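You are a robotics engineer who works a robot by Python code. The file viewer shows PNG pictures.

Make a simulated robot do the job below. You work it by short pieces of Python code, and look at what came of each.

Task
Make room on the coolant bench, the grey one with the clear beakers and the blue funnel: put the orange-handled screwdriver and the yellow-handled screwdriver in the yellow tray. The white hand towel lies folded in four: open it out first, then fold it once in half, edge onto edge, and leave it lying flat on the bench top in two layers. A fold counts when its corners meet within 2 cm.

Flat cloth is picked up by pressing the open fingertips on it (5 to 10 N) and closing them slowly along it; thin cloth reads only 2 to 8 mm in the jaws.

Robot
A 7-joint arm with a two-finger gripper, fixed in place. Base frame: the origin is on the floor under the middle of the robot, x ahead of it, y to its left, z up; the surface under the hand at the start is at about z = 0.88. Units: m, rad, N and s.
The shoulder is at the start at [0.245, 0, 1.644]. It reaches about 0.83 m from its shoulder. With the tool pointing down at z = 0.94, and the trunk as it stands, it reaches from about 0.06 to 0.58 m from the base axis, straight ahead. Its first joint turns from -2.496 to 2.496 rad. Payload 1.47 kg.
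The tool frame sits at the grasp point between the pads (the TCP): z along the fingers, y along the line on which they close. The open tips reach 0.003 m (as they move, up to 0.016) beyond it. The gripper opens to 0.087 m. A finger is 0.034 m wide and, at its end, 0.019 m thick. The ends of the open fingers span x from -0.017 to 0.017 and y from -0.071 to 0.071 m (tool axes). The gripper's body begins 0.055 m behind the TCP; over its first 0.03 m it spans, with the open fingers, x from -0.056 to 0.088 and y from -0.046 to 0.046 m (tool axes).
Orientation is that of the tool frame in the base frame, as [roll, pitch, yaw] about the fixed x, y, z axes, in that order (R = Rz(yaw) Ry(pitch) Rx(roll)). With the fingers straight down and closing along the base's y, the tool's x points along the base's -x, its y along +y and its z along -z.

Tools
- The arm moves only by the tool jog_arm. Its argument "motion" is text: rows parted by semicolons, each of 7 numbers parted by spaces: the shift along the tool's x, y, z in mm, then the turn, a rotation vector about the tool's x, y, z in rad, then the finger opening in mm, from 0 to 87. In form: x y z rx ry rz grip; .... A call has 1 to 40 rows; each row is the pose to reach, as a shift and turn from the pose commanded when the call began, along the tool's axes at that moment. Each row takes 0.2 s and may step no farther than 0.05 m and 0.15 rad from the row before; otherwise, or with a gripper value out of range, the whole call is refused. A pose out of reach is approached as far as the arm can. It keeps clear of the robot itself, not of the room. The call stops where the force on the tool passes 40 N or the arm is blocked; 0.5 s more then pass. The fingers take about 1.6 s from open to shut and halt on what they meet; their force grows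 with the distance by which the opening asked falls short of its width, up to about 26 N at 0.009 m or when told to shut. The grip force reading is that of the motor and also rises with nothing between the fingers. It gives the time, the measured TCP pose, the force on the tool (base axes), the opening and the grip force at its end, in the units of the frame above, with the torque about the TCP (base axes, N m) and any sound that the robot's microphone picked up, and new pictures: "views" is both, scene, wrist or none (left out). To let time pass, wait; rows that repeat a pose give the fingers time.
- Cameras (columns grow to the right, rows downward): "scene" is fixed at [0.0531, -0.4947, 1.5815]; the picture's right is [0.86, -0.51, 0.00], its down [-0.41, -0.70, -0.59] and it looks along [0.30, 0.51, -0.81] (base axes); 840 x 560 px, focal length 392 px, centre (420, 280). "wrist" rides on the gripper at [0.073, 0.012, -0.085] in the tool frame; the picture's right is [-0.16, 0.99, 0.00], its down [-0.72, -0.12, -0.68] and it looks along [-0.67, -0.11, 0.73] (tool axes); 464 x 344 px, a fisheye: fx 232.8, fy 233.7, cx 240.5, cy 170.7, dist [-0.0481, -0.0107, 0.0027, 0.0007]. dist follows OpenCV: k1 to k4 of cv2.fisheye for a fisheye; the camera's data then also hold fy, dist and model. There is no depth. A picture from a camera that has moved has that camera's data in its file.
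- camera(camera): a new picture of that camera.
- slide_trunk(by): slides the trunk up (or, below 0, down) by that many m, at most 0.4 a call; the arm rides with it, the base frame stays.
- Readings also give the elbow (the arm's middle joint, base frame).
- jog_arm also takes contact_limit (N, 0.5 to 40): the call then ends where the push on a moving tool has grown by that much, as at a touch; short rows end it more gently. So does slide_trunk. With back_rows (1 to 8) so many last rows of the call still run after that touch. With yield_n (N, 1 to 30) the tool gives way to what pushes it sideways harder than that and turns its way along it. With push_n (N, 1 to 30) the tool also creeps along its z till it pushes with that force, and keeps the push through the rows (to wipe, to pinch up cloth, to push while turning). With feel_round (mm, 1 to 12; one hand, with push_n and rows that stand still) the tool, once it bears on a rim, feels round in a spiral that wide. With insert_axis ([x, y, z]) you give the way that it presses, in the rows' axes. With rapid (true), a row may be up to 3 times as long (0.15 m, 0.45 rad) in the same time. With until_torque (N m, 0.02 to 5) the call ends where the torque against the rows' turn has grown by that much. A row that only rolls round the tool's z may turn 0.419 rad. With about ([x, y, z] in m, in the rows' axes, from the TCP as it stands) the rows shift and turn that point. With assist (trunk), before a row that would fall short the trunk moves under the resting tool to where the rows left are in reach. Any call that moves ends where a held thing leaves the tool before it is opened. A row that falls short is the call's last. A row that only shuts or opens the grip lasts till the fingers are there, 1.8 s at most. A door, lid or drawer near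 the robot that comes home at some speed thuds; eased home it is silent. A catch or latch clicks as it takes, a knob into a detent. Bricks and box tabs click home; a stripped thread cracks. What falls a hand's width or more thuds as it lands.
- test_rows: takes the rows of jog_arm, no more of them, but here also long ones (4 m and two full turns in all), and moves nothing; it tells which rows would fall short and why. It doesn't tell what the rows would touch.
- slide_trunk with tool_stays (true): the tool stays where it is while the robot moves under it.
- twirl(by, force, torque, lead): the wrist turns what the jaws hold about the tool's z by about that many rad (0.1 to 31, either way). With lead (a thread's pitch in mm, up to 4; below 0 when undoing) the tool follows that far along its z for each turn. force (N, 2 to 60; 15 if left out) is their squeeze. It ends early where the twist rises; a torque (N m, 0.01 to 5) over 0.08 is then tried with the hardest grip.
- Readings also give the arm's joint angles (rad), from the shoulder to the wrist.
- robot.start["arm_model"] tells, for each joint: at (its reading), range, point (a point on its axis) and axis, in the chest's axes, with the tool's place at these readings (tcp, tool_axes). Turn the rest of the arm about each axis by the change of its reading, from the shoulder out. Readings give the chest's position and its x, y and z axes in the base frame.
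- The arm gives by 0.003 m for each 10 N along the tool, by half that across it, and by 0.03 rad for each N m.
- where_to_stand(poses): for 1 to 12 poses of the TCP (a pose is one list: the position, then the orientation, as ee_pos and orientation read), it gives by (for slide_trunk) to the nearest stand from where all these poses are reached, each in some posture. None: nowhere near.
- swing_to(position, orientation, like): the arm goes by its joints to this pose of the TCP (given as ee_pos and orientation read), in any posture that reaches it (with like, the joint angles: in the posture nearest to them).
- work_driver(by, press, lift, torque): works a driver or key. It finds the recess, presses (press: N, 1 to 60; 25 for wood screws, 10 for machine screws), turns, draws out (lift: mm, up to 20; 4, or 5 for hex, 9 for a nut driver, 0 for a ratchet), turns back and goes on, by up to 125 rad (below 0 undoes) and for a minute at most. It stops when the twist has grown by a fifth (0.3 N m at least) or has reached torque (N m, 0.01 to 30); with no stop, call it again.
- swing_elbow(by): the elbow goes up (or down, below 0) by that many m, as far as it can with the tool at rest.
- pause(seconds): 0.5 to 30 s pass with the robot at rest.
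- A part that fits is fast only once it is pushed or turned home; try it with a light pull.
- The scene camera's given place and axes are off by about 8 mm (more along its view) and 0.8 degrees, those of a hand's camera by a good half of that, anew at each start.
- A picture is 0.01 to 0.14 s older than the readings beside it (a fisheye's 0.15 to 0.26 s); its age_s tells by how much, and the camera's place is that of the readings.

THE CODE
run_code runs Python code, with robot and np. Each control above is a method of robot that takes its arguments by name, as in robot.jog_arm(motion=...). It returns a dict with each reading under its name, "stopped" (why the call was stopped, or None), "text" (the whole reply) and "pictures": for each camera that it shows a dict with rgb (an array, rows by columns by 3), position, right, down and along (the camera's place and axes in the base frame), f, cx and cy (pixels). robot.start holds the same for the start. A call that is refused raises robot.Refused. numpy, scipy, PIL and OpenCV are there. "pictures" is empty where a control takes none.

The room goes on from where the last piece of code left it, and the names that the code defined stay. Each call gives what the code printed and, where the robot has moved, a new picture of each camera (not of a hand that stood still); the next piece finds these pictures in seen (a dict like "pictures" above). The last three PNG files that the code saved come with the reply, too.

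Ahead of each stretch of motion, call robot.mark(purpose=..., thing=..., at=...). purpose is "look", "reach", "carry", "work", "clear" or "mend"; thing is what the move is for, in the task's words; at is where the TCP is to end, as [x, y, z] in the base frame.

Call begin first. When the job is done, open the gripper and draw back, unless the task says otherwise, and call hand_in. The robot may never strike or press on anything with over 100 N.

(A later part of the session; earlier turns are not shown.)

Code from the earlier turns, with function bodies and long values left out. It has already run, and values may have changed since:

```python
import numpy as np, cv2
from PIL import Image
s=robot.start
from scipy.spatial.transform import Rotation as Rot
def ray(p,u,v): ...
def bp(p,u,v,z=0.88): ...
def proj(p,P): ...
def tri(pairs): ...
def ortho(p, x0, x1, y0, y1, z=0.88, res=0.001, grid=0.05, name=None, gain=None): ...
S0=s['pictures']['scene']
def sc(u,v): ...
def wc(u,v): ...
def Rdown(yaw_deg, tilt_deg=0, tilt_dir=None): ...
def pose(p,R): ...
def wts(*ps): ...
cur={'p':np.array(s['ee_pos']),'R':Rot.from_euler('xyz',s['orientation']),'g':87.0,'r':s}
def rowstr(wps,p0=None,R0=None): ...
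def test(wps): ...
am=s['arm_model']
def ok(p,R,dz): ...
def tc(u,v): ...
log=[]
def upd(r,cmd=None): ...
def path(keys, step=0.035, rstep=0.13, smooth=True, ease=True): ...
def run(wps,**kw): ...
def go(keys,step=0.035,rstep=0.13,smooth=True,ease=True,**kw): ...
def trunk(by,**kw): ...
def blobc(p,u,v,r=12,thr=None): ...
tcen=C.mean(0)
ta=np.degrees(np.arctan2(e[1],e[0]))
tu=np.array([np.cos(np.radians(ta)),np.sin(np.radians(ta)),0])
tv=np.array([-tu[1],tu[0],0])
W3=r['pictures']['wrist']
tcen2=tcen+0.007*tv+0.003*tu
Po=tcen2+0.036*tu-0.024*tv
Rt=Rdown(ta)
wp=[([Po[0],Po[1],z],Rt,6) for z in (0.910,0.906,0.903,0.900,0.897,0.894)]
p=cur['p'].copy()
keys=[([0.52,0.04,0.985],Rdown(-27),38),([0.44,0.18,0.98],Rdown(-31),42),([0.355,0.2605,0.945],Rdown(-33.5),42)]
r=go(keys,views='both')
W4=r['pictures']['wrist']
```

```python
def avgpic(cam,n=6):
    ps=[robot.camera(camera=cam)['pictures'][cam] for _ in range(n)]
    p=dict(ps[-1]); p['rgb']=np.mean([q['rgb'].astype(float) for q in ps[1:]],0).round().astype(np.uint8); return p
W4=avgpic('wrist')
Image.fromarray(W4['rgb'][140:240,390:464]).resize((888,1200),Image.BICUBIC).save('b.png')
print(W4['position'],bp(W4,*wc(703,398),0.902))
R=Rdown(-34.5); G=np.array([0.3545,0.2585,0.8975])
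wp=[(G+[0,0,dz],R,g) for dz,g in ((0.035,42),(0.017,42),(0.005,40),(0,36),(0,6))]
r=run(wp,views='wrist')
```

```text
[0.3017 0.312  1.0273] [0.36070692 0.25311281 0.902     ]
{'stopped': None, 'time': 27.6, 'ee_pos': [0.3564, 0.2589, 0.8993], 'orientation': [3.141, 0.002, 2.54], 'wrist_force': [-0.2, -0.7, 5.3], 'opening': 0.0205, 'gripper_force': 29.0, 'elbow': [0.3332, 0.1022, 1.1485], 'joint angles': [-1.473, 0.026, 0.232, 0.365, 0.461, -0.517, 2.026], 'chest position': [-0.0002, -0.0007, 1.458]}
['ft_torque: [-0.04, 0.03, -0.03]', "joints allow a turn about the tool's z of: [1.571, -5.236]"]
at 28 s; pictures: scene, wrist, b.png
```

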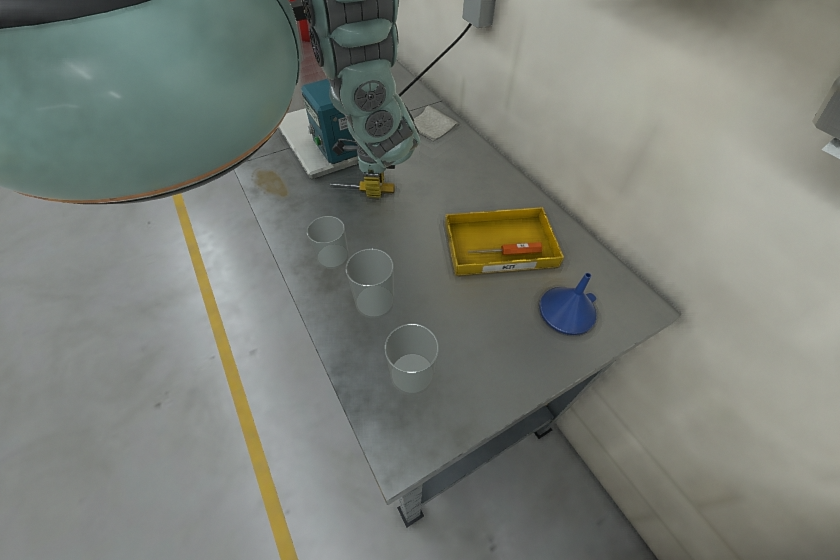

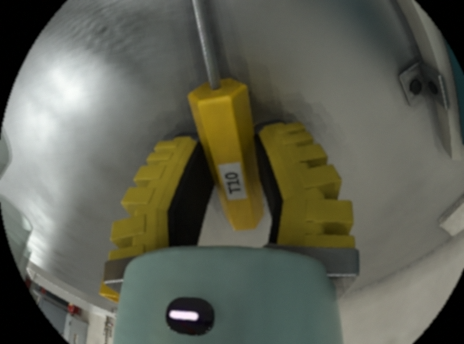

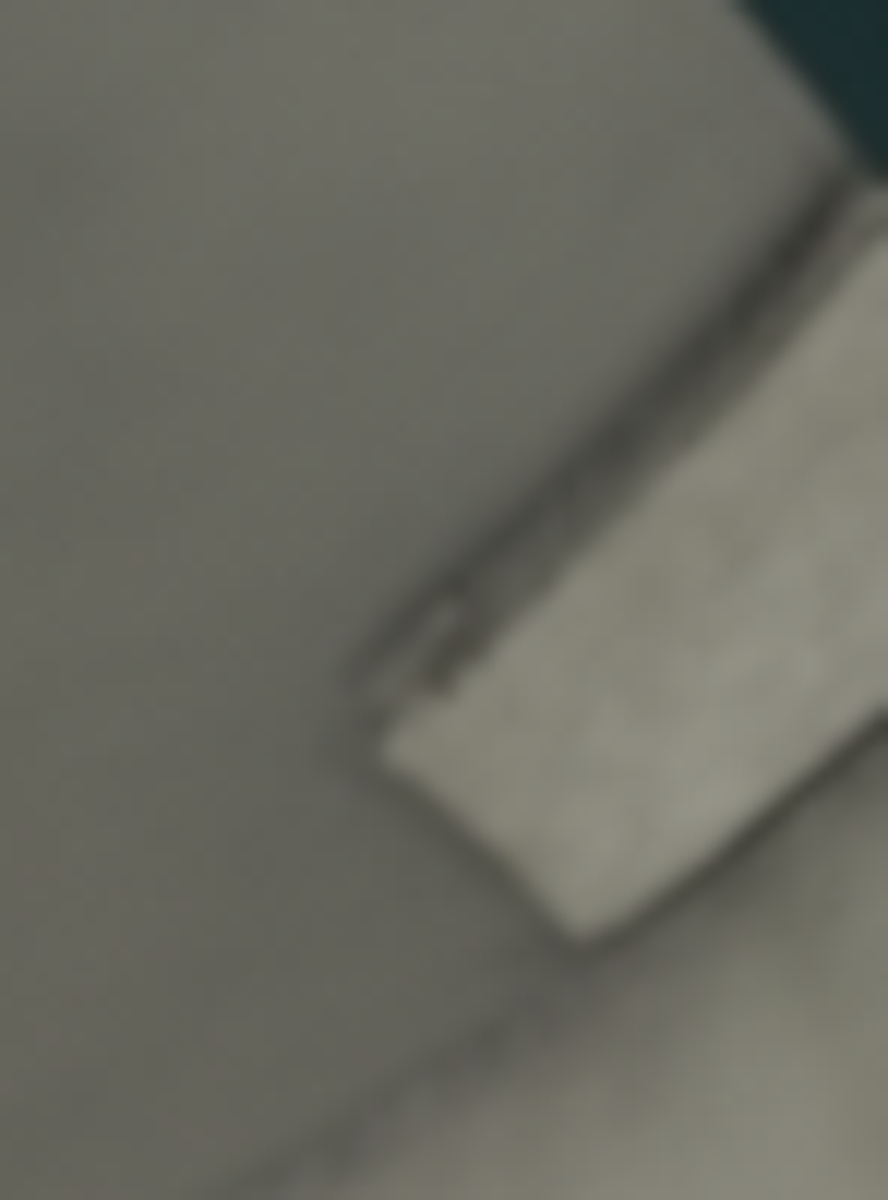

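```python
Py=tcen2+0.036*tu+0.026*tv
robot.mark(purpose='carry',thing='yellow-handled screwdriver',at=[float(Py[0]),float(Py[1]),0.903])
keys=[([0.358,0.255,0.965],Rdown(-34.5),6),([0.46,0.16,0.98],Rdown(-30),6),([0.55,0.01,0.975],Rdown(-26),6),([Py[0],Py[1],0.955],Rt,6),([Py[0],Py[1],0.916],Rt,6)]
r=go(keys,views='wrist')
if not r['stopped']:
    r=run([([Py[0],Py[1],z],Rt,6) for z in (0.910,0.906,0.903,0.900,0.897,0.894)],contact_limit=2.5,views='wrist')
```

```text
{'stopped': None, 'time': 31.1, 'ee_pos': [0.5677, -0.0532, 0.9154], 'orientation': [-3.141, 0.006, 2.711], 'wrist_force': [-1.2, 0.7, 0.3], 'opening': 0.0157, 'gripper_force': 28.9, 'elbow': [0.4162, -0.0712, 1.1876], 'joint angles': [-0.581, 0.054, 0.459, 0.25, 0.922, -0.461, 0.562], 'chest position': [-0.0004, -0.0007, 1.4578]}
['ft_torque: [0.0, 0.03, -0.03]', "joints allow a turn about the tool's z of: [2.443, -3.491]"]
{'stopped': "stopped in row 5: the force on the tool changed by as much as was asked; the commanded pose now lies on the row's line, as far along as the tool got", 'time': 32.5, 'ee_pos': [0.5694, -0.0533, 0.9031], 'orientation': [-3.141, 0.004, 2.711], 'wrist_force': [-1.1, -0.1, 0.2], 'opening': 0.0163, 'gripper_force': 29.8, 'elbow': [0.4231, -0.0646, 1.1837], 'joint angles': [-0.609, 0.068, 0.44, 0.22, 0.888, -0.442, 0.508], 'chest position': [-0.0003, -0.0007, 1.4578]}
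['ft_torque: [0.04, 0.04, 0.0]', "joints allow a turn about the tool's z of: [2.443, -3.491]", "stopped in row 5: the force on the tool changed by as much as was asked; the commanded pose now lies on the row's line, as far along as the tool got"]
at 33 s; pictures: scene, wrist
```

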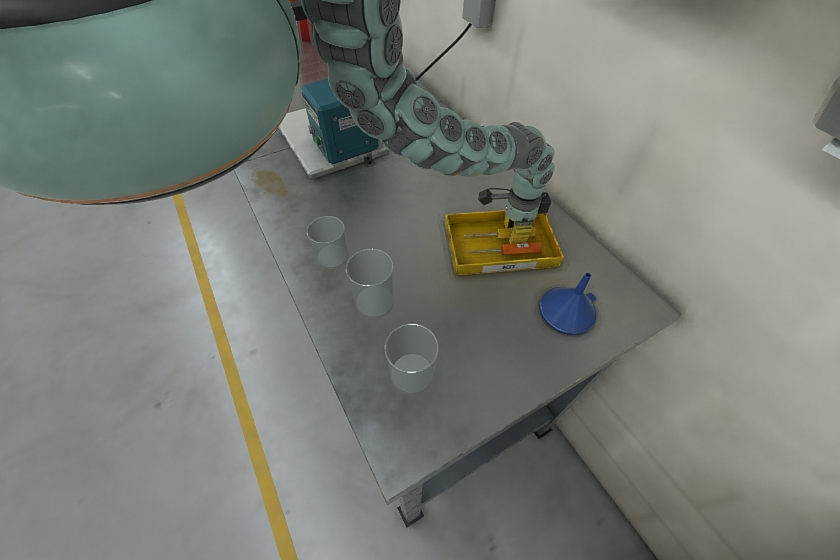

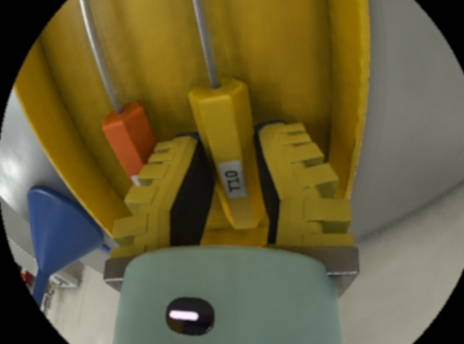

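```python
from scipy.optimize import least_squares
def fk(q,par,chest=np.zeros(3),full=False):
    l1,d2,l2,d3,l3,d4,l4,d6,l5=par[:9]
    R=np.eye(3); p=np.array([0.245,0,0.085])+chest; pts=[p.copy()]
    def rot(ax,a):
        nonlocal R; R=R@Rot.from_rotvec(np.array(ax,float)*a).as_matrix()
    def fw(l):
        nonlocal p; p=p+R@np.array([0,0,-l]); pts.append(p.copy())
    rot([0,0,-1],q[0]); fw(l1)
    for l in (d2,d2,l2): rot([0,-1,0],q[1]); fw(l)
    for l in (d3,l3): rot([-1,0,0],q[2]); fw(l)
    for l in (d4,d4,d4,l4): rot([0,-1,0],q[3]); fw(l)
    rot([0,0,-1],q[4])
    for l in (d6,d6,l5): rot([0,-1,0],q[5]); fw(l)
    rot([0,0,-1],q[6])
    return np.array(pts),R
data=[s]+log
par0=np.array([0.12,0.05,0.04,0.05,0.04,0.05,0.1,0.04,0.14])
pts,Rf=fk(s['joint angles'],par0); print(pts.round(3)); print(Rf.round(3))
Roff=Rf.T@Rot.from_euler('xyz',s['orientation']).as_matrix()
for d in data[1:4]:
    pts,Rf=fk(d['joint angles'],par0); print(Rot.from_matrix((Rf@Roff).T@Rot.from_euler('xyz',d['orientation']).as_matrix()).magnitude())
for ei in (7,8,9,10):
    def res(par):
        o=[]
        for d in data:
            pts,_=fk(d['joint angles'],par,np.array(d['chest position']))
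            o+=list(pts[-1]-d['ee_pos'])+list(pts[ei]-d['elbow'])
        return np.r_[o,1e-3*(par-par0)]
    f=least_squares(res,par0); print(ei,f.x.round(4),np.abs(f.fun).max())
```

```text
[[ 0.245  0.     0.085]
 [ 0.245  0.    -0.035]
 [ 0.245  0.002 -0.085]
 [ 0.245  0.007 -0.135]
 [ 0.245  0.012 -0.174]
 [ 0.248  0.019 -0.224]
 [ 0.252  0.024 -0.263]
 [ 0.257  0.053 -0.304]
 [ 0.26   0.097 -0.327]
 [ 0.259  0.147 -0.327]
 [ 0.253  0.237 -0.283]
 [ 0.25   0.276 -0.292]
 [ 0.248  0.301 -0.323]
 [ 0.248  0.3   -0.463]]
[[ 1.    -0.001  0.   ]
 [ 0.001  1.     0.005]
 [-0.    -0.005  1.   ]]
0.007771759285413365
0.006021660648827982
0.00505570518128283
7 [-2.5535  2.2162 -1.7475  0.2321 -0.0179  0.0496  0.0265  0.052   0.1359] 0.05608413193415845
8 [-0.448   0.5258 -0.4012  0.1037 -0.0305  0.0811  0.088  -0.0012  0.2265] 0.01659052133457814
9 [ 0.1706 -0.0422  0.1414  0.0441  0.0478  0.0471  0.0969  0.0458  0.1843] 0.0030722444143494454
10 [-0.0146  0.1474 -0.0519  0.045   0.0804  0.029   0.0361  0.1138  0.0897] 0.014378843155960663
at 33 s; pictures: none, as the robot has not moved
```

```python
par0=np.array([0.085,0.047,0.047,0.047,0.047,0.047,0.097,0.046,0.183])
def res(par):
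    o=[]
    for d in data:
        pts,_=fk(d['joint angles'],par,np.array(d['chest position']))
        o+=list(pts[-1]-d['ee_pos'])+list(pts[9]-d['elbow'])
    return np.r_[o,1.0*(par-par0)]
f=least_squares(res,par0); par=f.x; print(par.round(4),np.abs(f.fun).max())
rng=np.array(am['range'])
Roff=np.diag([-1.,1,-1])
def ik(p,R,dz,q3,q0=None):
    chest=np.array([0,0,1.558+dz])
    a=-np.arctan2(p[1],p[0]-0.245)
    idx=[0,1,3,4,5,6]
    def mk(x):
        q=np.zeros(7); q[idx]=x; q[2]=q3; return q
    def rs(x):
        pts,Rf=fk(mk(x),par,chest)
        return np.r_[pts[-1]-p,0.2*Rot.from_matrix((Rf@Roff).T@R.as_matrix()).as_rotvec()]
    x0=np.array([a,0.2,0.3,0.3,-0.5,0.]) if q0 is None else np.array(q0)[idx]
    x0=np.clip(x0,rng[idx,0]+1e-3,rng[idx,1]-1e-3)
    f=least_squares(rs,x0,bounds=(rng[idx,0],rng[idx,1]))
    q=mk(f.x); return q,np.linalg.norm(f.fun),fk(q,par,chest)[0]
cyl=[((0.171,0.11),0.042,0.97),((0.20,-0.053),0.046,1.0),((0.19,-0.235),0.046,1.0),((0.54,-0.275),0.02,1.02)]
def clear(pts,rad=0.06):
    P=np.vstack([np.linspace(a,b,4) for a,b in zip(pts[1:-2],pts[2:-1])])
    out=[]
    for c,r_,h in cyl:
        dr=np.maximum(np.hypot(P[:,0]-c[0],P[:,1]-c[1])-r_,0); dzz=np.maximum(P[:,2]-h,0)
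        out.append(np.hypot(dr,dzz).min()-rad)
    lo=np.array([0.29,0.38,0.88]);hi=np.array([0.46,0.56,1.09])
    m=np.linalg.norm(np.maximum(np.maximum(lo-P,P-hi),0),axis=1).min()-rad
    return np.round([min(out),m,(P[:,2]-0.92).min()-rad],3)
for P,t in [((0.61,0.385,0.895),20),((0.61,0.385,0.895),30),((0.6,0.3,0.895),0),((0.5,0.2,0.895),0),((0.45,0.12,0.895),0),((0.5,0.2,1.05),0),((0.5,0.2,1.15),0),((0.55,0.25,1.15),45)]:
    a=np.degrees(np.arctan2(P[1],P[0]-0.245))
    for dz in (-0.15,-0.2,-0.25,-0.3):
        o=[]
        for q3 in (0,0.4):
            q,e,pts=ik(np.array(P),Rdown(a,t),dz,q3); o.append((round(e,3),clear(pts).tolist()))
        print(P,t,dz,o)
```

```text
[0.0847 0.047  0.0473 0.0465 0.0464 0.0473 0.0964 0.0462 0.1836] 0.002848057622875433
(0.61, 0.385, 0.895) 20 -0.15 [(np.float64(0.025), [0.263, 0.046, 0.095]), (np.float64(0.048), [0.235, 0.047, 0.104])]
(0.61, 0.385, 0.895) 20 -0.2 [(np.float64(0.004), [0.229, 0.047, 0.088]), (np.float64(0.025), [0.21, 0.044, 0.093])]
(0.61, 0.385, 0.895) 20 -0.25 [(np.float64(0.0), [0.166, 0.047, 0.088]), (np.float64(0.008), [0.182, 0.043, 0.088])]
(0.61, 0.385, 0.895) 20 -0.3 [(np.float64(0.0), [0.122, 0.046, 0.088]), (np.float64(0.0), [0.122, 0.043, 0.088])]
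(0.61, 0.385, 0.895) 30 -0.15 [(np.float64(0.01), [0.254, 0.046, 0.078]), (np.float64(0.035), [0.223, 0.048, 0.088])]
(0.61, 0.385, 0.895) 30 -0.2 [(np.float64(0.0), [0.179, 0.045, 0.074]), (np.float64(0.009), [0.202, 0.045, 0.076])]
(0.61, 0.385, 0.895) 30 -0.25 [(np.float64(0.0), [0.132, 0.045, 0.074]), (np.float64(0.0), [0.134, 0.045, 0.074])]
(0.61, 0.385, 0.895) 30 -0.3 [(np.float64(0.0), [0.098, 0.045, 0.057]), (np.float64(0.0), [0.094, 0.046, 0.074])]
(0.6, 0.3, 0.895) 0 -0.15 [(np.float64(0.021), [0.267, 0.094, 0.107]), (np.float64(0.041), [0.247, 0.092, 0.114])]
(0.6, 0.3, 0.895) 0 -0.2 [(np.float64(0.003), [0.231, 0.097, 0.1]), (np.float64(0.022), [0.22, 0.092, 0.105])]
(0.6, 0.3, 0.895) 0 -0.25 [(np.float64(0.0), [0.17, 0.096, 0.099]), (np.float64(0.008), [0.185, 0.091, 0.1])]
(0.6, 0.3, 0.895) 0 -0.3 [(np.float64(0.0), [0.127, 0.095, 0.099]), (np.float64(0.0), [0.136, 0.09, 0.099])]
(0.5, 0.2, 0.895) 0 -0.15 [(np.float64(0.0), [0.111, 0.124, 0.099]), (np.float64(0.0), [0.14, 0.124, 0.099])]
(0.5, 0.2, 0.895) 0 -0.2 [(np.float64(0.005), [0.073, 0.125, 0.092]), (np.float64(0.0), [0.102, 0.124, 0.099])]
(0.5, 0.2, 0.895) 0 -0.25 [(np.float64(0.043), [0.03, 0.131, 0.041]), (np.float64(0.005), [0.065, 0.127, 0.086])]
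(0.5, 0.2, 0.895) 0 -0.3 [(np.float64(0.077), [-0.014, 0.142, -0.01]), (np.float64(0.036), [0.029, 0.145, 0.042])]
(0.45, 0.12, 0.895) 0 -0.15 [(np.float64(0.0), [0.054, 0.2, 0.099]), (np.float64(0.0), [0.104, 0.2, 0.099])]
(0.45, 0.12, 0.895) 0 -0.2 [(np.float64(0.02), [0.009, 0.207, 0.075]), (np.float64(0.0), [0.063, 0.2, 0.099])]
(0.45, 0.12, 0.895) 0 -0.25 [(np.float64(0.052), [-0.039, 0.22, 0.031]), (np.float64(0.018), [0.019, 0.211, 0.071])]
(0.45, 0.12, 0.895) 0 -0.3 [(np.float64(0.087), [-0.06, 0.215, -0.019]), (np.float64(0.047), [-0.018, 0.228, 0.028])]
(0.5, 0.2, 1.05) 0 -0.15 [(np.float64(0.08), [0.091, 0.16, 0.14]), (np.float64(0.039), [0.15, 0.18, 0.193])]
(0.5, 0.2, 1.05) 0 -0.2 [(np.float64(0.111), [0.039, 0.166, 0.09]), (np.float64(0.064), [0.109, 0.192, 0.152])]
(0.5, 0.2, 1.05) 0 -0.25 [(np.float64(0.141), [0.004, 0.164, 0.044]), (np.float64(0.084), [0.079, 0.212, 0.115])]
(0.5, 0.2, 1.05) 0 -0.3 [(np.float64(0.171), [-0.013, 0.155, 0.001]), (np.float64(0.096), [0.076, 0.231, 0.091])]
(0.5, 0.2, 1.15) 0 -0.15 [(np.float64(0.141), [0.086, 0.198, 0.144]), (np.float64(0.084), [0.165, 0.263, 0.215])]
(0.5, 0.2, 1.15) 0 -0.2 [(np.float64(0.171), [0.054, 0.179, 0.101]), (np.float64(0.096), [0.149, 0.281, 0.191])]
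(0.5, 0.2, 1.15) 0 -0.25 [(np.float64(0.2), [0.034, 0.209, 0.061]), (np.float64(0.104), [0.147, 0.29, 0.17])]
(0.5, 0.2, 1.15) 0 -0.3 [(np.float64(0.22), [0.048, 0.273, 0.043]), (np.float64(0.113), [0.13, 0.289, 0.148])]
(0.55, 0.25, 1.15) 45 -0.15 [(np.float64(0.014), [0.116, 0.216, 0.163]), (np.float64(0.01), [0.152, 0.221, 0.202])]
(0.55, 0.25, 1.15) 45 -0.2 [(np.float64(0.037), [0.093, 0.197, 0.124]), (np.float64(0.016), [0.139, 0.223, 0.177])]
(0.55, 0.25, 1.15) 45 -0.25 [(np.float64(0.061), [0.069, 0.181, 0.083]), (np.float64(0.015), [0.132, 0.228, 0.154])]
(0.55, 0.25, 1.15) 45 -0.3 [(np.float64(0.083), [0.059, 0.194, 0.045]), (np.float64(0.02), [0.118, 0.233, 0.124])]
at 33 s; pictures: none, as the robot has not moved
```

```python
robot.mark(purpose='clear',thing='yellow-handled screwdriver',at=[float(cur['p'][0]),float(cur['p'][1]),0.96])
p=cur['p'].copy()
r=run([(p,cur['R'],32)]+[(p+[0,0,dz],Rt,32) for dz in (0.012,0.035,0.06)])
robot.mark(purpose='reach',thing='white hand towel',at=[0.585,0.375,0.96])
keys=[([0.58,0.05,1.01],Rdown(-8,6),40),([0.585,0.22,1.05],Rdown(20,18),50),([0.585,0.365,1.06],Rdown(38,28),60)]
wp=path(keys); print(test(wp))
r=run(wp,views='both')
W5=avgpic('wrist')
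```

```text
{'stopped': None, 'time': 34.5, 'ee_pos': [0.5694, -0.0551, 0.9627], 'orientation': [3.14, 0.0, 2.715], 'wrist_force': [0.1, 0.1, 1.0], 'opening': 0.0336, 'gripper_force': 4.4, 'elbow': [0.4156, -0.0907, 1.21], 'joint angles': [-0.445, 0.047, 0.51, 0.33, 1.005, -0.525, 0.663], 'chest position': [-0.0003, -0.0007, 1.4578]}
['ft_torque: [0.02, 0.02, 0.0]', "joints allow a turn about the tool's z of: [2.443, -3.665]"]
every row is in reach
{'stopped': None, 'time': 38.3, 'ee_pos': [0.5844, 0.365, 1.0597], 'orientation': [-3.142, 0.487, -2.477], 'wrist_force': [0.5, 0.3, -0.9], 'opening': 0.0609, 'gripper_force': 4.0, 'elbow': [0.4175, 0.1682, 1.2387], 'joint angles': [-1.36, 0.194, 0.396, 0.278, 0.489, -0.449, 0.361], 'chest position': [0.0005, 0.0003, 1.4595]}
['ft_torque: [0.04, 0.01, 0.0]', "joints allow a turn about the tool's z of: [2.618, -3.316]"]
at 38 s; pictures: scene, wrist
```

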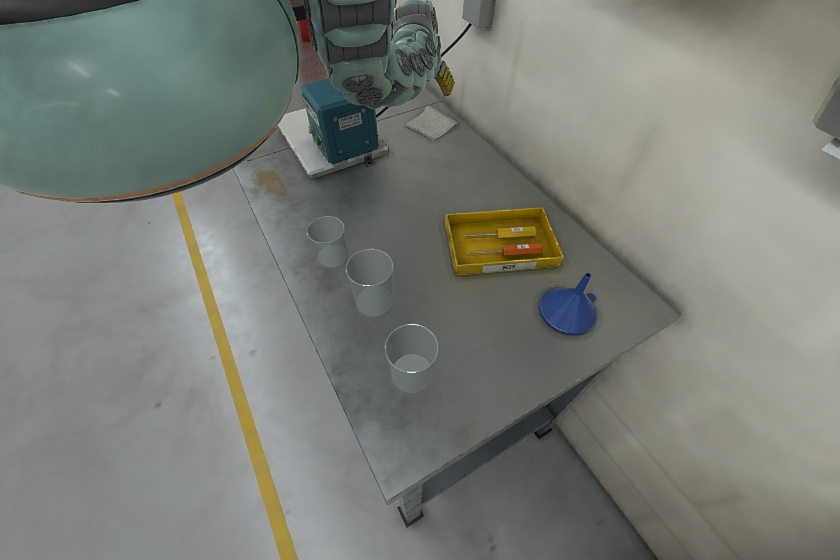

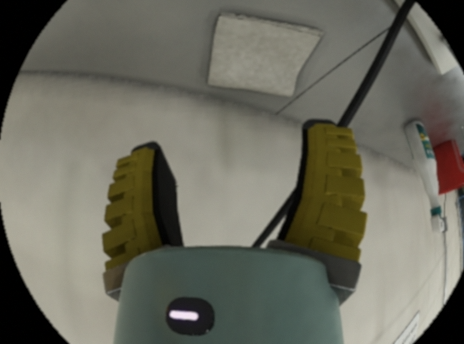

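```python
# cable: intersect wrist rays with the scene's viewing surface of the cable
cs=[(377,118),(400,95),(420,75.5),(440,57),(460,37),(470,26)]
for u,v in [(409,3),(380,60),(345,123),(290,204),(257,245)]:
    w=ray(W5,u,v); best=None
    for t in np.arange(0.05,0.9,0.002):
        P=W5['position']+t*w; uv=proj(S0,P)
        line=np.vstack([np.linspace(a,b,30) for a,b in zip([(355,140)]+cs[:-1],cs)])
        d=np.linalg.norm(line-uv,axis=1).min()
        if best is None or d<best[0]: best=(d,P)
    print(best)
r=trunk(-0.1)
W6=avgpic('wrist',8)
Image.fromarray(W6['rgb'][0:160,150:390]).resize((1440,960),Image.BICUBIC).save('a.png')
ortho(W6,0.52,0.76,0.32,0.58,z=0.89,res=0.00025,name='b.png')
```

```text
(np.float64(1.1642691379117653), array([0.48751537, 0.34639714, 1.06448839]))
(np.float64(0.9923732812819646), array([0.50265809, 0.35041958, 1.06897868]))
(np.float64(1.1119552481268566), array([0.51634835, 0.34924453, 1.07821484]))
(np.float64(1.0553589956770868), array([0.53395677, 0.34629785, 1.09113632]))
(np.float64(0.9159669785707454), array([0.5366169 , 0.33794618, 1.09975943]))
{'stopped': None, 'time': 40.9, 'ee_pos': [0.5833, 0.3642, 0.9605], 'orientation': [-3.141, 0.486, -2.479], 'wrist_force': [0.1, -0.1, 0.2], 'opening': 0.0611, 'gripper_force': 3.7, 'elbow': [0.4171, 0.167, 1.1382], 'joint angles': [-1.285, 0.195, 0.342, 0.288, 0.408, -0.452, 0.349], 'chest position': [0.0004, 0.0002, 1.3657]}
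['ft_torque: [0.01, 0.03, -0.02]']
at 41 s; pictures: scene, wrist, a.png, b.png
```

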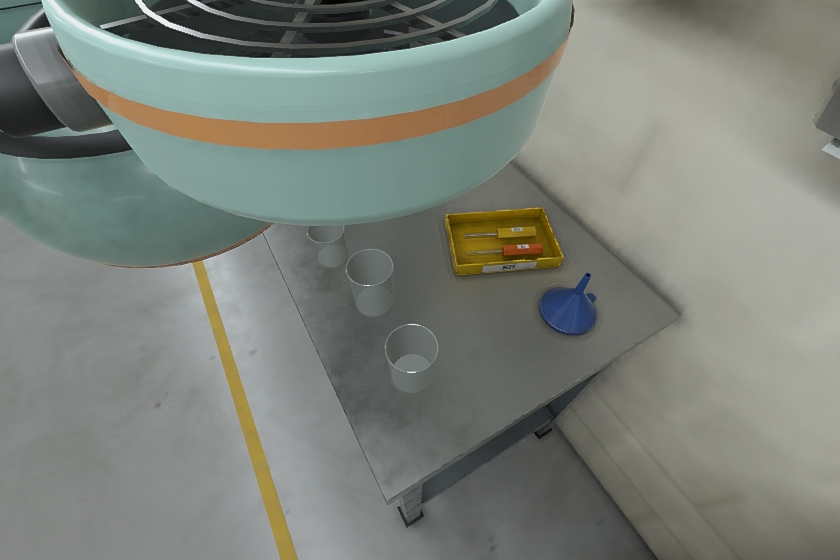

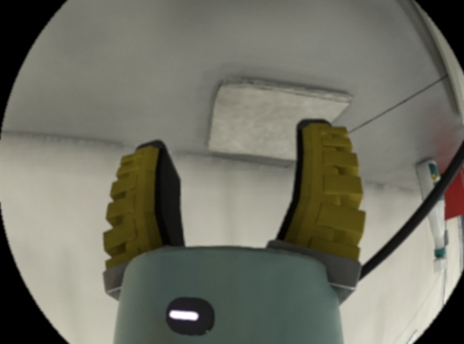

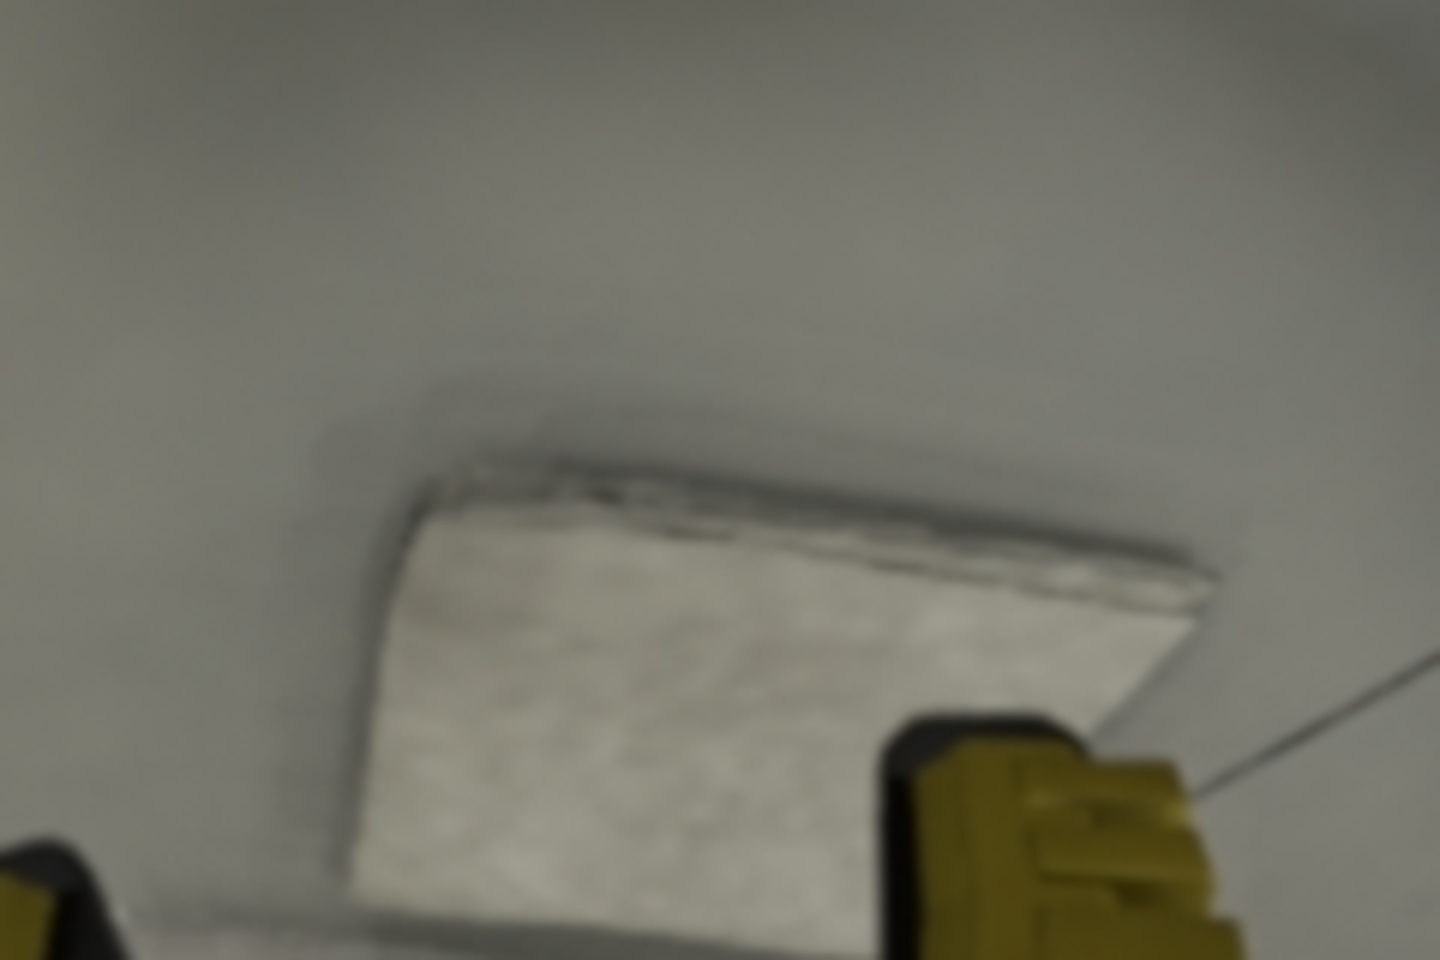

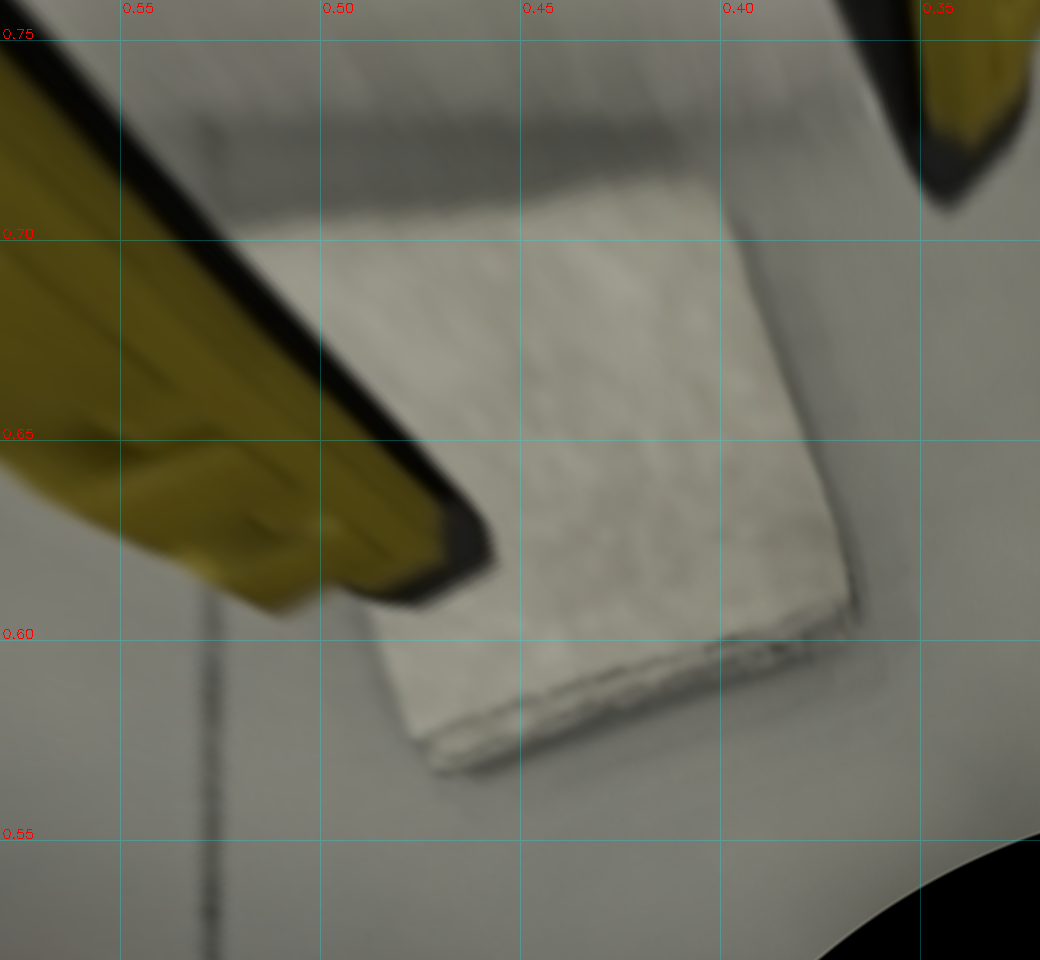

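```python
def dark_line(p,seeds):
    return np.array(seeds,float)
l5=np.vstack([np.linspace(a,b,40) for a,b in zip([(409,3),(380,60),(345,123),(290,204)],[(380,60),(345,123),(290,204),(257,245)])])
for u,v in [(462,152),(430,199),(400,236),(364,272)]:
    w=ray(W6,u,v); c=[]
    for t in np.arange(0.05,0.9,0.002):
        P=W6['position']+t*w; c.append((np.linalg.norm(l5-proj(W5,P),axis=1).min(),*P,*proj(S0,P)))
    print(np.round(min(c),3))
W6=avgpic('wrist',24)
def enh(img,box,k,name,lo=None,hi=None,sharp=1.2):
    u0,v0,u1,v1=box
    g=img[v0:v1,u0:u1].astype(np.float32)
    g=cv2.resize(g,None,fx=k,fy=k,interpolation=cv2.INTER_LANCZOS4)
    g=g+sharp*(g-cv2.GaussianBlur(g,(0,0),k*1.2))
    lo=np.percentile(g,1) if lo is None else lo; hi=np.percentile(g,99.7) if hi is None else hi
    o=np.clip((g-lo)*255/(hi-lo),0,255).astype(np.uint8)
    if name: Image.fromarray(o).save(name)
    return o
enh(W6['rgb'],(205,62,365,122),10,'a.png',50,170)
enh(W5['rgb'],(195,0,335,110),10,'b.png',50,190)
for n,a,b in [('D',(220,16),(221.5,86)),('A',(322,35.5),(349,103.3)),('C',(206.5,83),(208,147.5))]:
    print(n,tri([(W5,*a),(W6,*b)]))
```

```text
[  0.487   0.493   0.452   0.975 384.16  107.54 ]
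[  0.669   0.523   0.449   0.993 393.646  98.864]
[2.40000e-01 5.47000e-01 4.47000e-01 1.00900e+00 4.01375e+02 9.13440e+01]
[  1.027   0.576   0.446   1.028 410.491  81.731]
D (array([0.60779001, 0.36825078, 0.89216658]), [array([-1.1,  0. ]), array([ 1.6, -0.1])])
A (array([0.57486973, 0.48119179, 0.88830709]), [array([-1.8,  0.6]), array([ 2.3, -0.6])])
C (array([0.71961044, 0.40457263, 0.88442183]), [array([-0.1,  0. ]), array([ 0.1, -0. ])])
at 41 s; pictures: a.png, b.png
```

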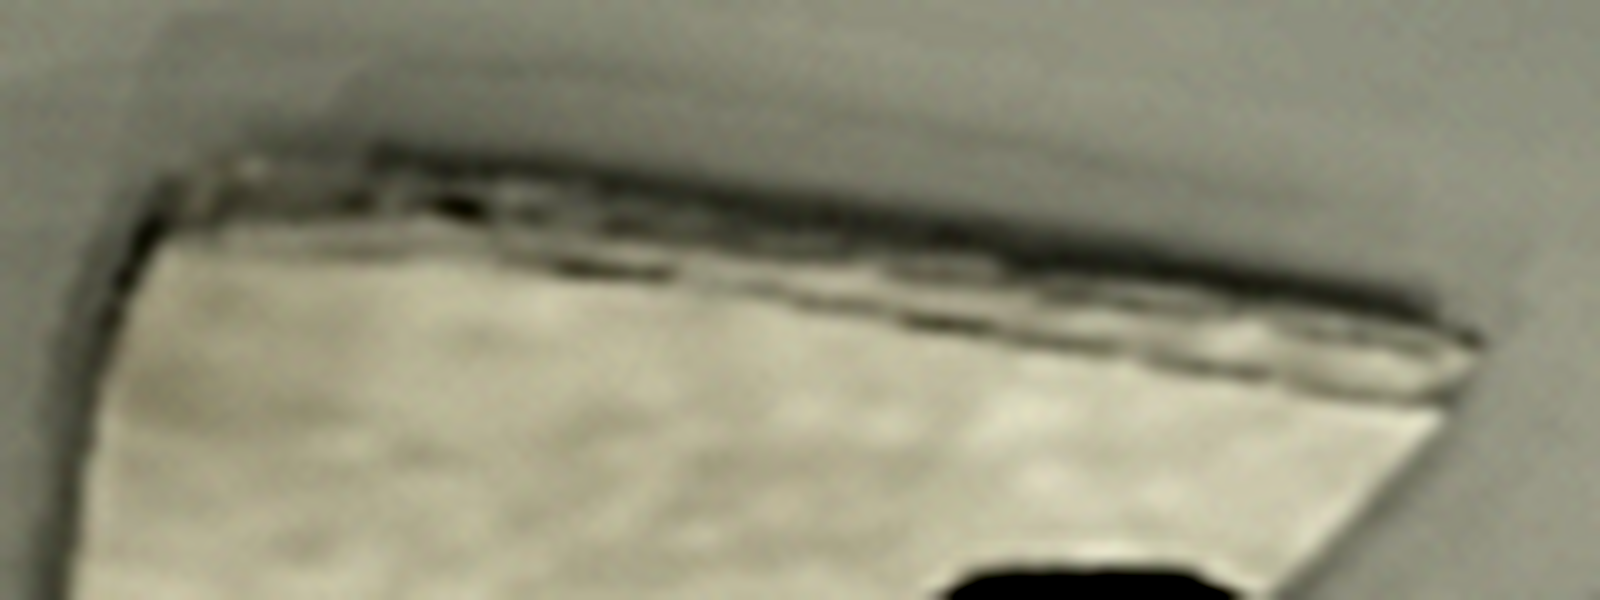

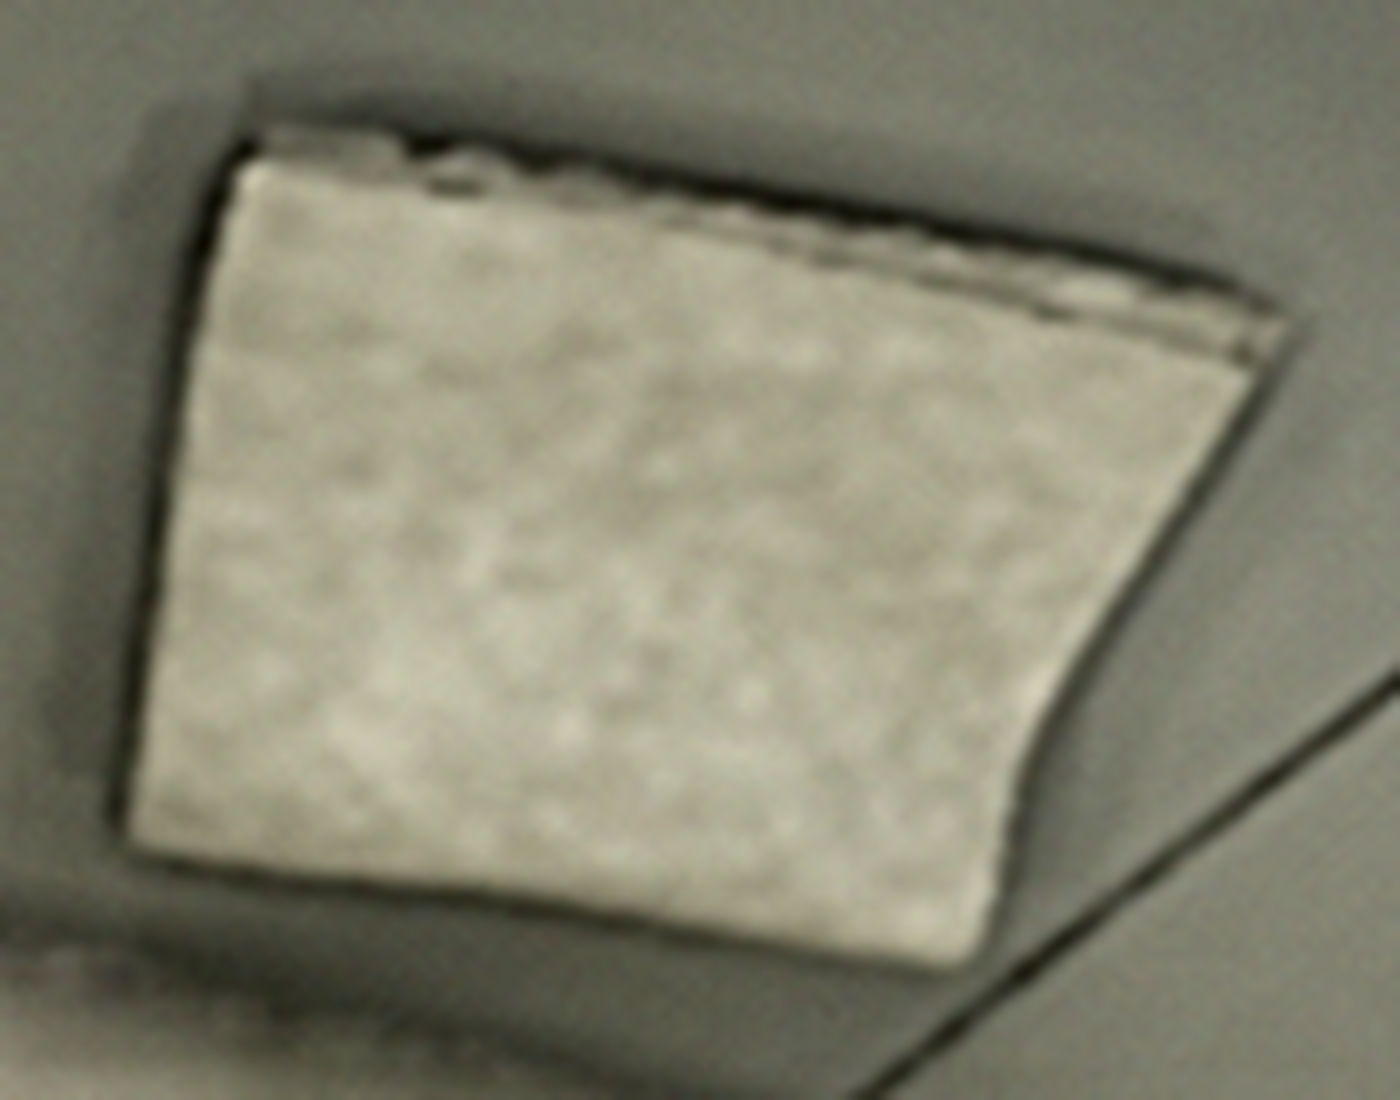

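```python
def intool(p,d):
    R=Rot.from_euler('xyz',d['orientation']); q=dict(p)
    q['position']=R.inv().apply(np.array(p['position'])-d['ee_pos'])
    for k in ('right','down','along'): q[k]=R.inv().apply(p[k])
    return q
for i,d in enumerate(log): print(i,d['ee_pos'],list(d['pictures']))
d=log[6]; q=intool(S0,d)
def hit_y(q,u,v,y):
    w=ray(q,u,v); o=q['position']; return (o+w*(y-o[1])/w[1]).round(3)
for y in (-0.02,0,0.02):
    print(y,[hit_y(q,*a,y) for a in [(558,203),(566,201),(560,215),(560,191),(493,197),(486,196)]])
q0=intool(S0,s)
print(tri([(q,493,197),(q0,264,88)]))
Image.fromarray(d['pictures']['scene']['rgb'][150:270,460:600]).resize((1120,960),Image.BICUBIC).save('a.png')
for yaw in (20,28,36):
  for t in (25,30,35):
    print(yaw,t,test([([0.625,0.394,0.903],Rdown(yaw,t),10)])[:150])
```

```text
0 [0.2003, 0.2859, 1.0698] []
1 [0.1992, 0.2845, 0.9713] []
2 [0.1992, 0.287, 0.905] ['wrist']
3 [0.2015, 0.2861, 0.9319] ['scene', 'wrist']
4 [0.2014, 0.2824, 0.8963] ['wrist']
5 [0.2017, 0.2818, 0.8986] ['wrist']
6 [0.543, -0.1034, 0.9571] ['scene', 'wrist']
7 [0.5492, -0.0957, 0.9161] []
8 [0.5487, -0.0976, 0.9037] ['wrist']
9 [0.5495, -0.097, 0.9592] []
10 [0.3564, 0.2629, 0.9432] ['scene', 'wrist']
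11 [0.3564, 0.2589, 0.8993] ['wrist']
12 [0.5677, -0.0532, 0.9154] ['wrist']
13 [0.5694, -0.0533, 0.9031] ['wrist']
14 [0.5694, -0.0551, 0.9627] []
15 [0.5844, 0.365, 1.0597] ['scene', 'wrist']
16 [0.5833, 0.3642, 0.9605] []
-0.02 [array([-0.043, -0.02 , -0.094]), array([-0.058, -0.02 , -0.098]), array([-0.057, -0.02 , -0.06 ]), array([-0.038, -0.02 , -0.125]), array([ 0.089, -0.02 , -0.123]), array([ 0.103, -0.02 , -0.127])]
0 [array([-0.055,  0.   , -0.075]), array([-0.071,  0.   , -0.078]), array([-0.07 ,  0.   , -0.039]), array([-0.05 ,  0.   , -0.106]), array([ 0.082,  0.   , -0.104]), array([ 0.097,  0.   , -0.108])]
0.02 [array([-0.067,  0.02 , -0.055]), array([-0.083,  0.02 , -0.059]), array([-0.082,  0.02 , -0.019]), array([-0.062,  0.02 , -0.088]), array([ 0.075,  0.02 , -0.086]), array([ 0.09,  0.02, -0.09])]
(array([ 0.07917715,  0.00136807, -0.10448814]), [array([ 1.5, -0.7]), array([-1.1,  1.1])])
20 25 would fall short: row 1 (row 1: the arm can't take that pose from this posture; short by 0.017 m and 0.07 rad; the last pose is in reach with the trun
20 30 would fall short: row 1 (row 1: the arm can't take that pose from this posture; short by 0.011 m and 0.035 rad; the last pose is in reach with the tru
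20 35 would fall short: row 1 (row 1: the arm can't take that pose from this posture; short by 0.005 m and 0.017 rad; the last pose is in reach with the tru
28 25 would fall short: row 1 (row 1: the arm can't take that pose from this posture; short by 0.012 m and 0.035 rad; the last pose is in reach with the tru
28 30 would fall short: row 1 (row 1: the arm can't take that pose from this posture; short by 0.004 m and 0.0 rad; the last pose is in reach with the trunk
28 35 every row is in reach
36 25 would fall short: row 1 (row 1: the arm can't take that pose from this posture; short by 0.01 m and 0.0 rad; the last pose is in reach with the trunk 
36 30 every row is in reach
36 35 every row is in reach
at 41 s; pictures: scene, wrist, a.png
```

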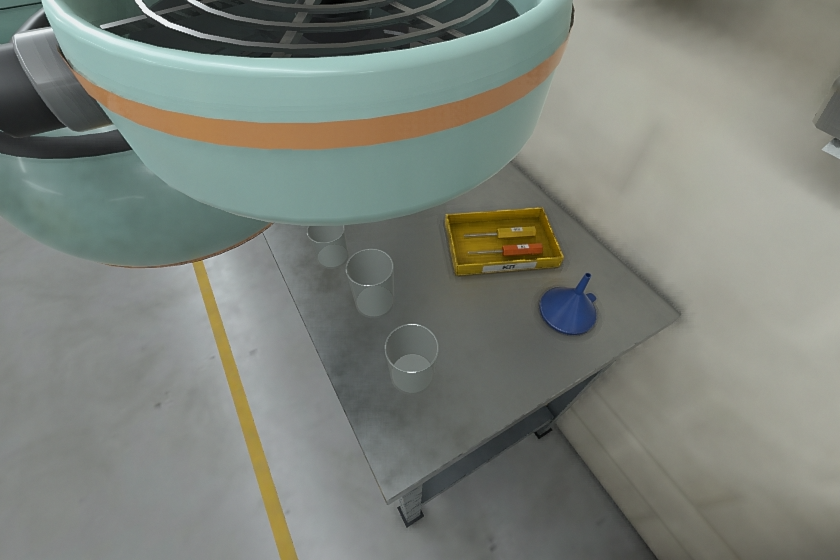

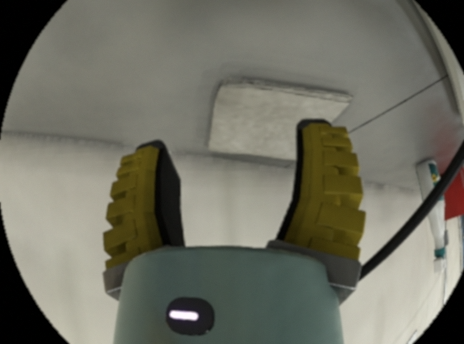

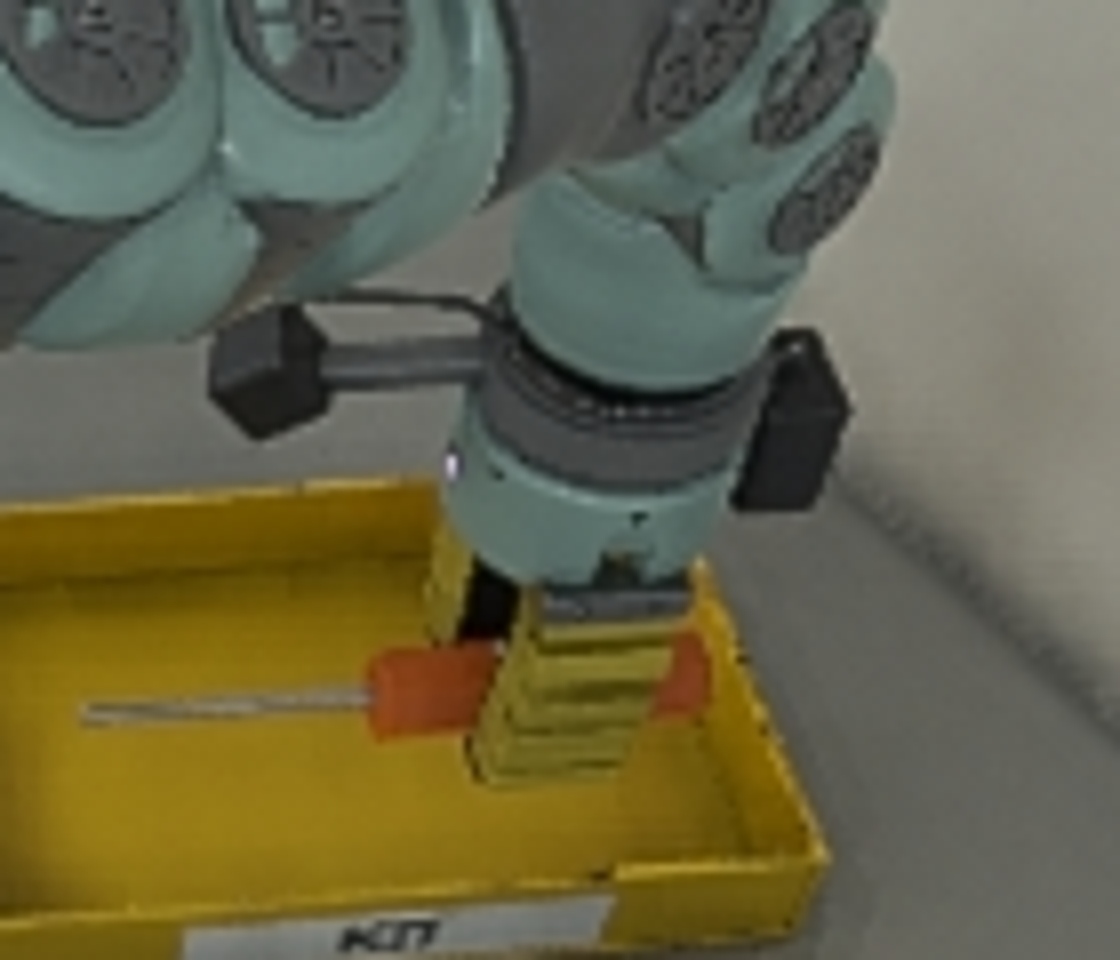

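```python
robot.mark(purpose='reach',thing='white hand towel',at=[0.625,0.394,0.91])
Rk=Rdown(32,33)
print(test([([0.625,0.394,0.902],Rk,24)]))
r=go([([0.625,0.394,0.926],Rk,24)],step=0.02)
W7=avgpic('wrist',16)
enh(W7['rgb'],(150,70,390,190),6,'a.png',20,170,0.8)
```

```text
every row is in reach
{'stopped': None, 'time': 42.6, 'ee_pos': [0.6246, 0.3958, 0.9249], 'orientation': [3.138, 0.578, -2.583], 'wrist_force': [0.5, 0.5, -0.7], 'opening': 0.0256, 'gripper_force': 4.3, 'elbow': [0.4171, 0.2389, 1.1705], 'joint angles': [-1.325, 0.358, 0.272, 0.017, 0.105, -0.218, 0.283], 'chest position': [0.0004, 0.0003, 1.3652]}
['ft_torque: [-0.05, 0.0, 0.01]', "joints allow a turn about the tool's z of: [2.618, -3.316]"]
at 43 s; pictures: scene, wrist, a.png
```

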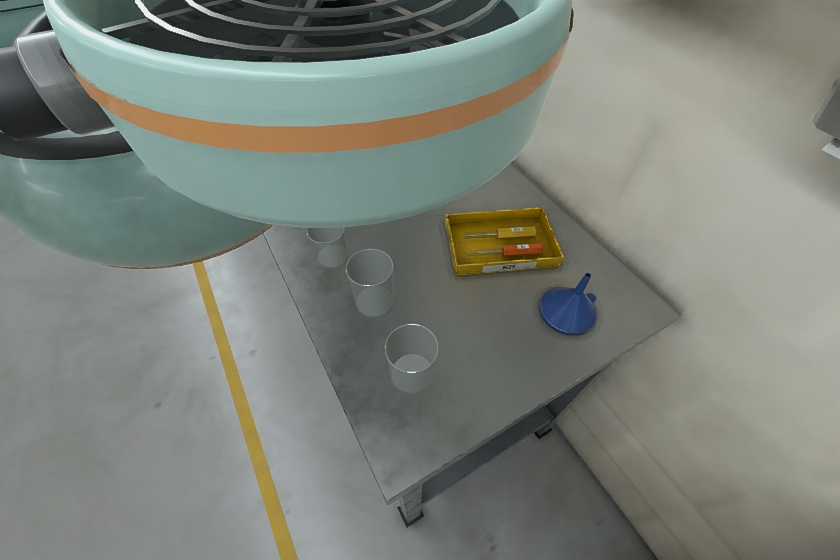

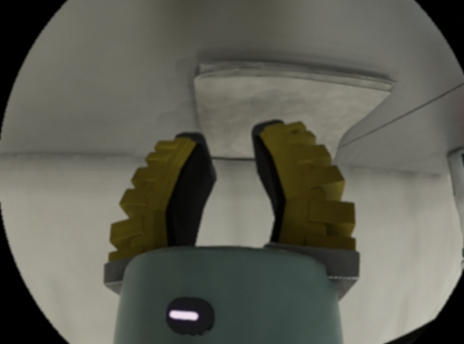

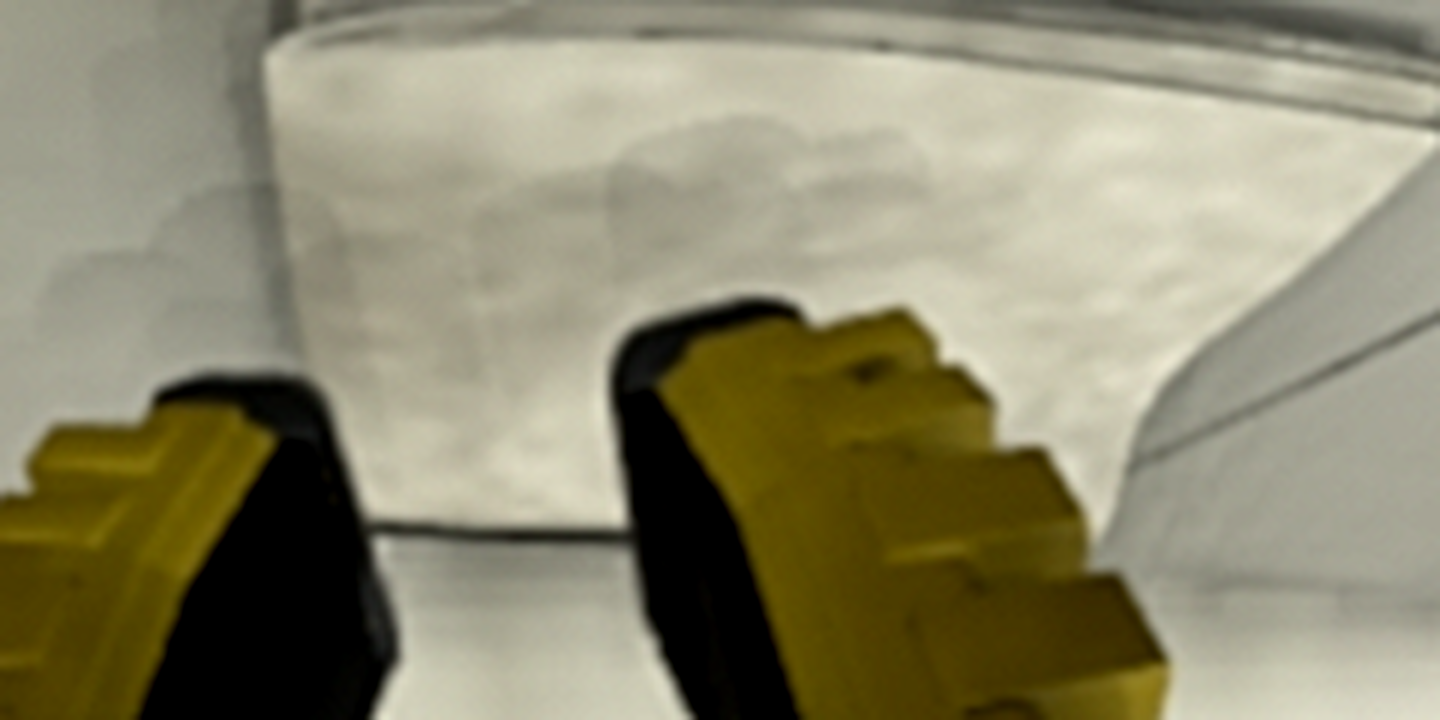

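```python
W7=avgpic('wrist',30)
enh(W7['rgb'],(185,50,285,100),15,'a.png',40,150,1.2)
enh(W7['rgb'],(305,55,405,105),15,'b.png',40,160,1.2)
print(tri([(W5,220,16),(W6,221.5,86),(W7,194.5,79)]))
print(tri([(W5,320,37),(W6,349,103.3),(W7,391,92)]))
```

```text
(array([0.60701094, 0.36785898, 0.89353371]), [array([-1.1,  0. ]), array([1.6, 0.6]), array([-0.2, -0.9])])
(array([0.57698601, 0.4820139 , 0.88774644]), [array([-0.6,  0.1]), array([0.9, 0.2]), array([-0.2, -0.5])])
at 43 s; pictures: a.png, b.png
```

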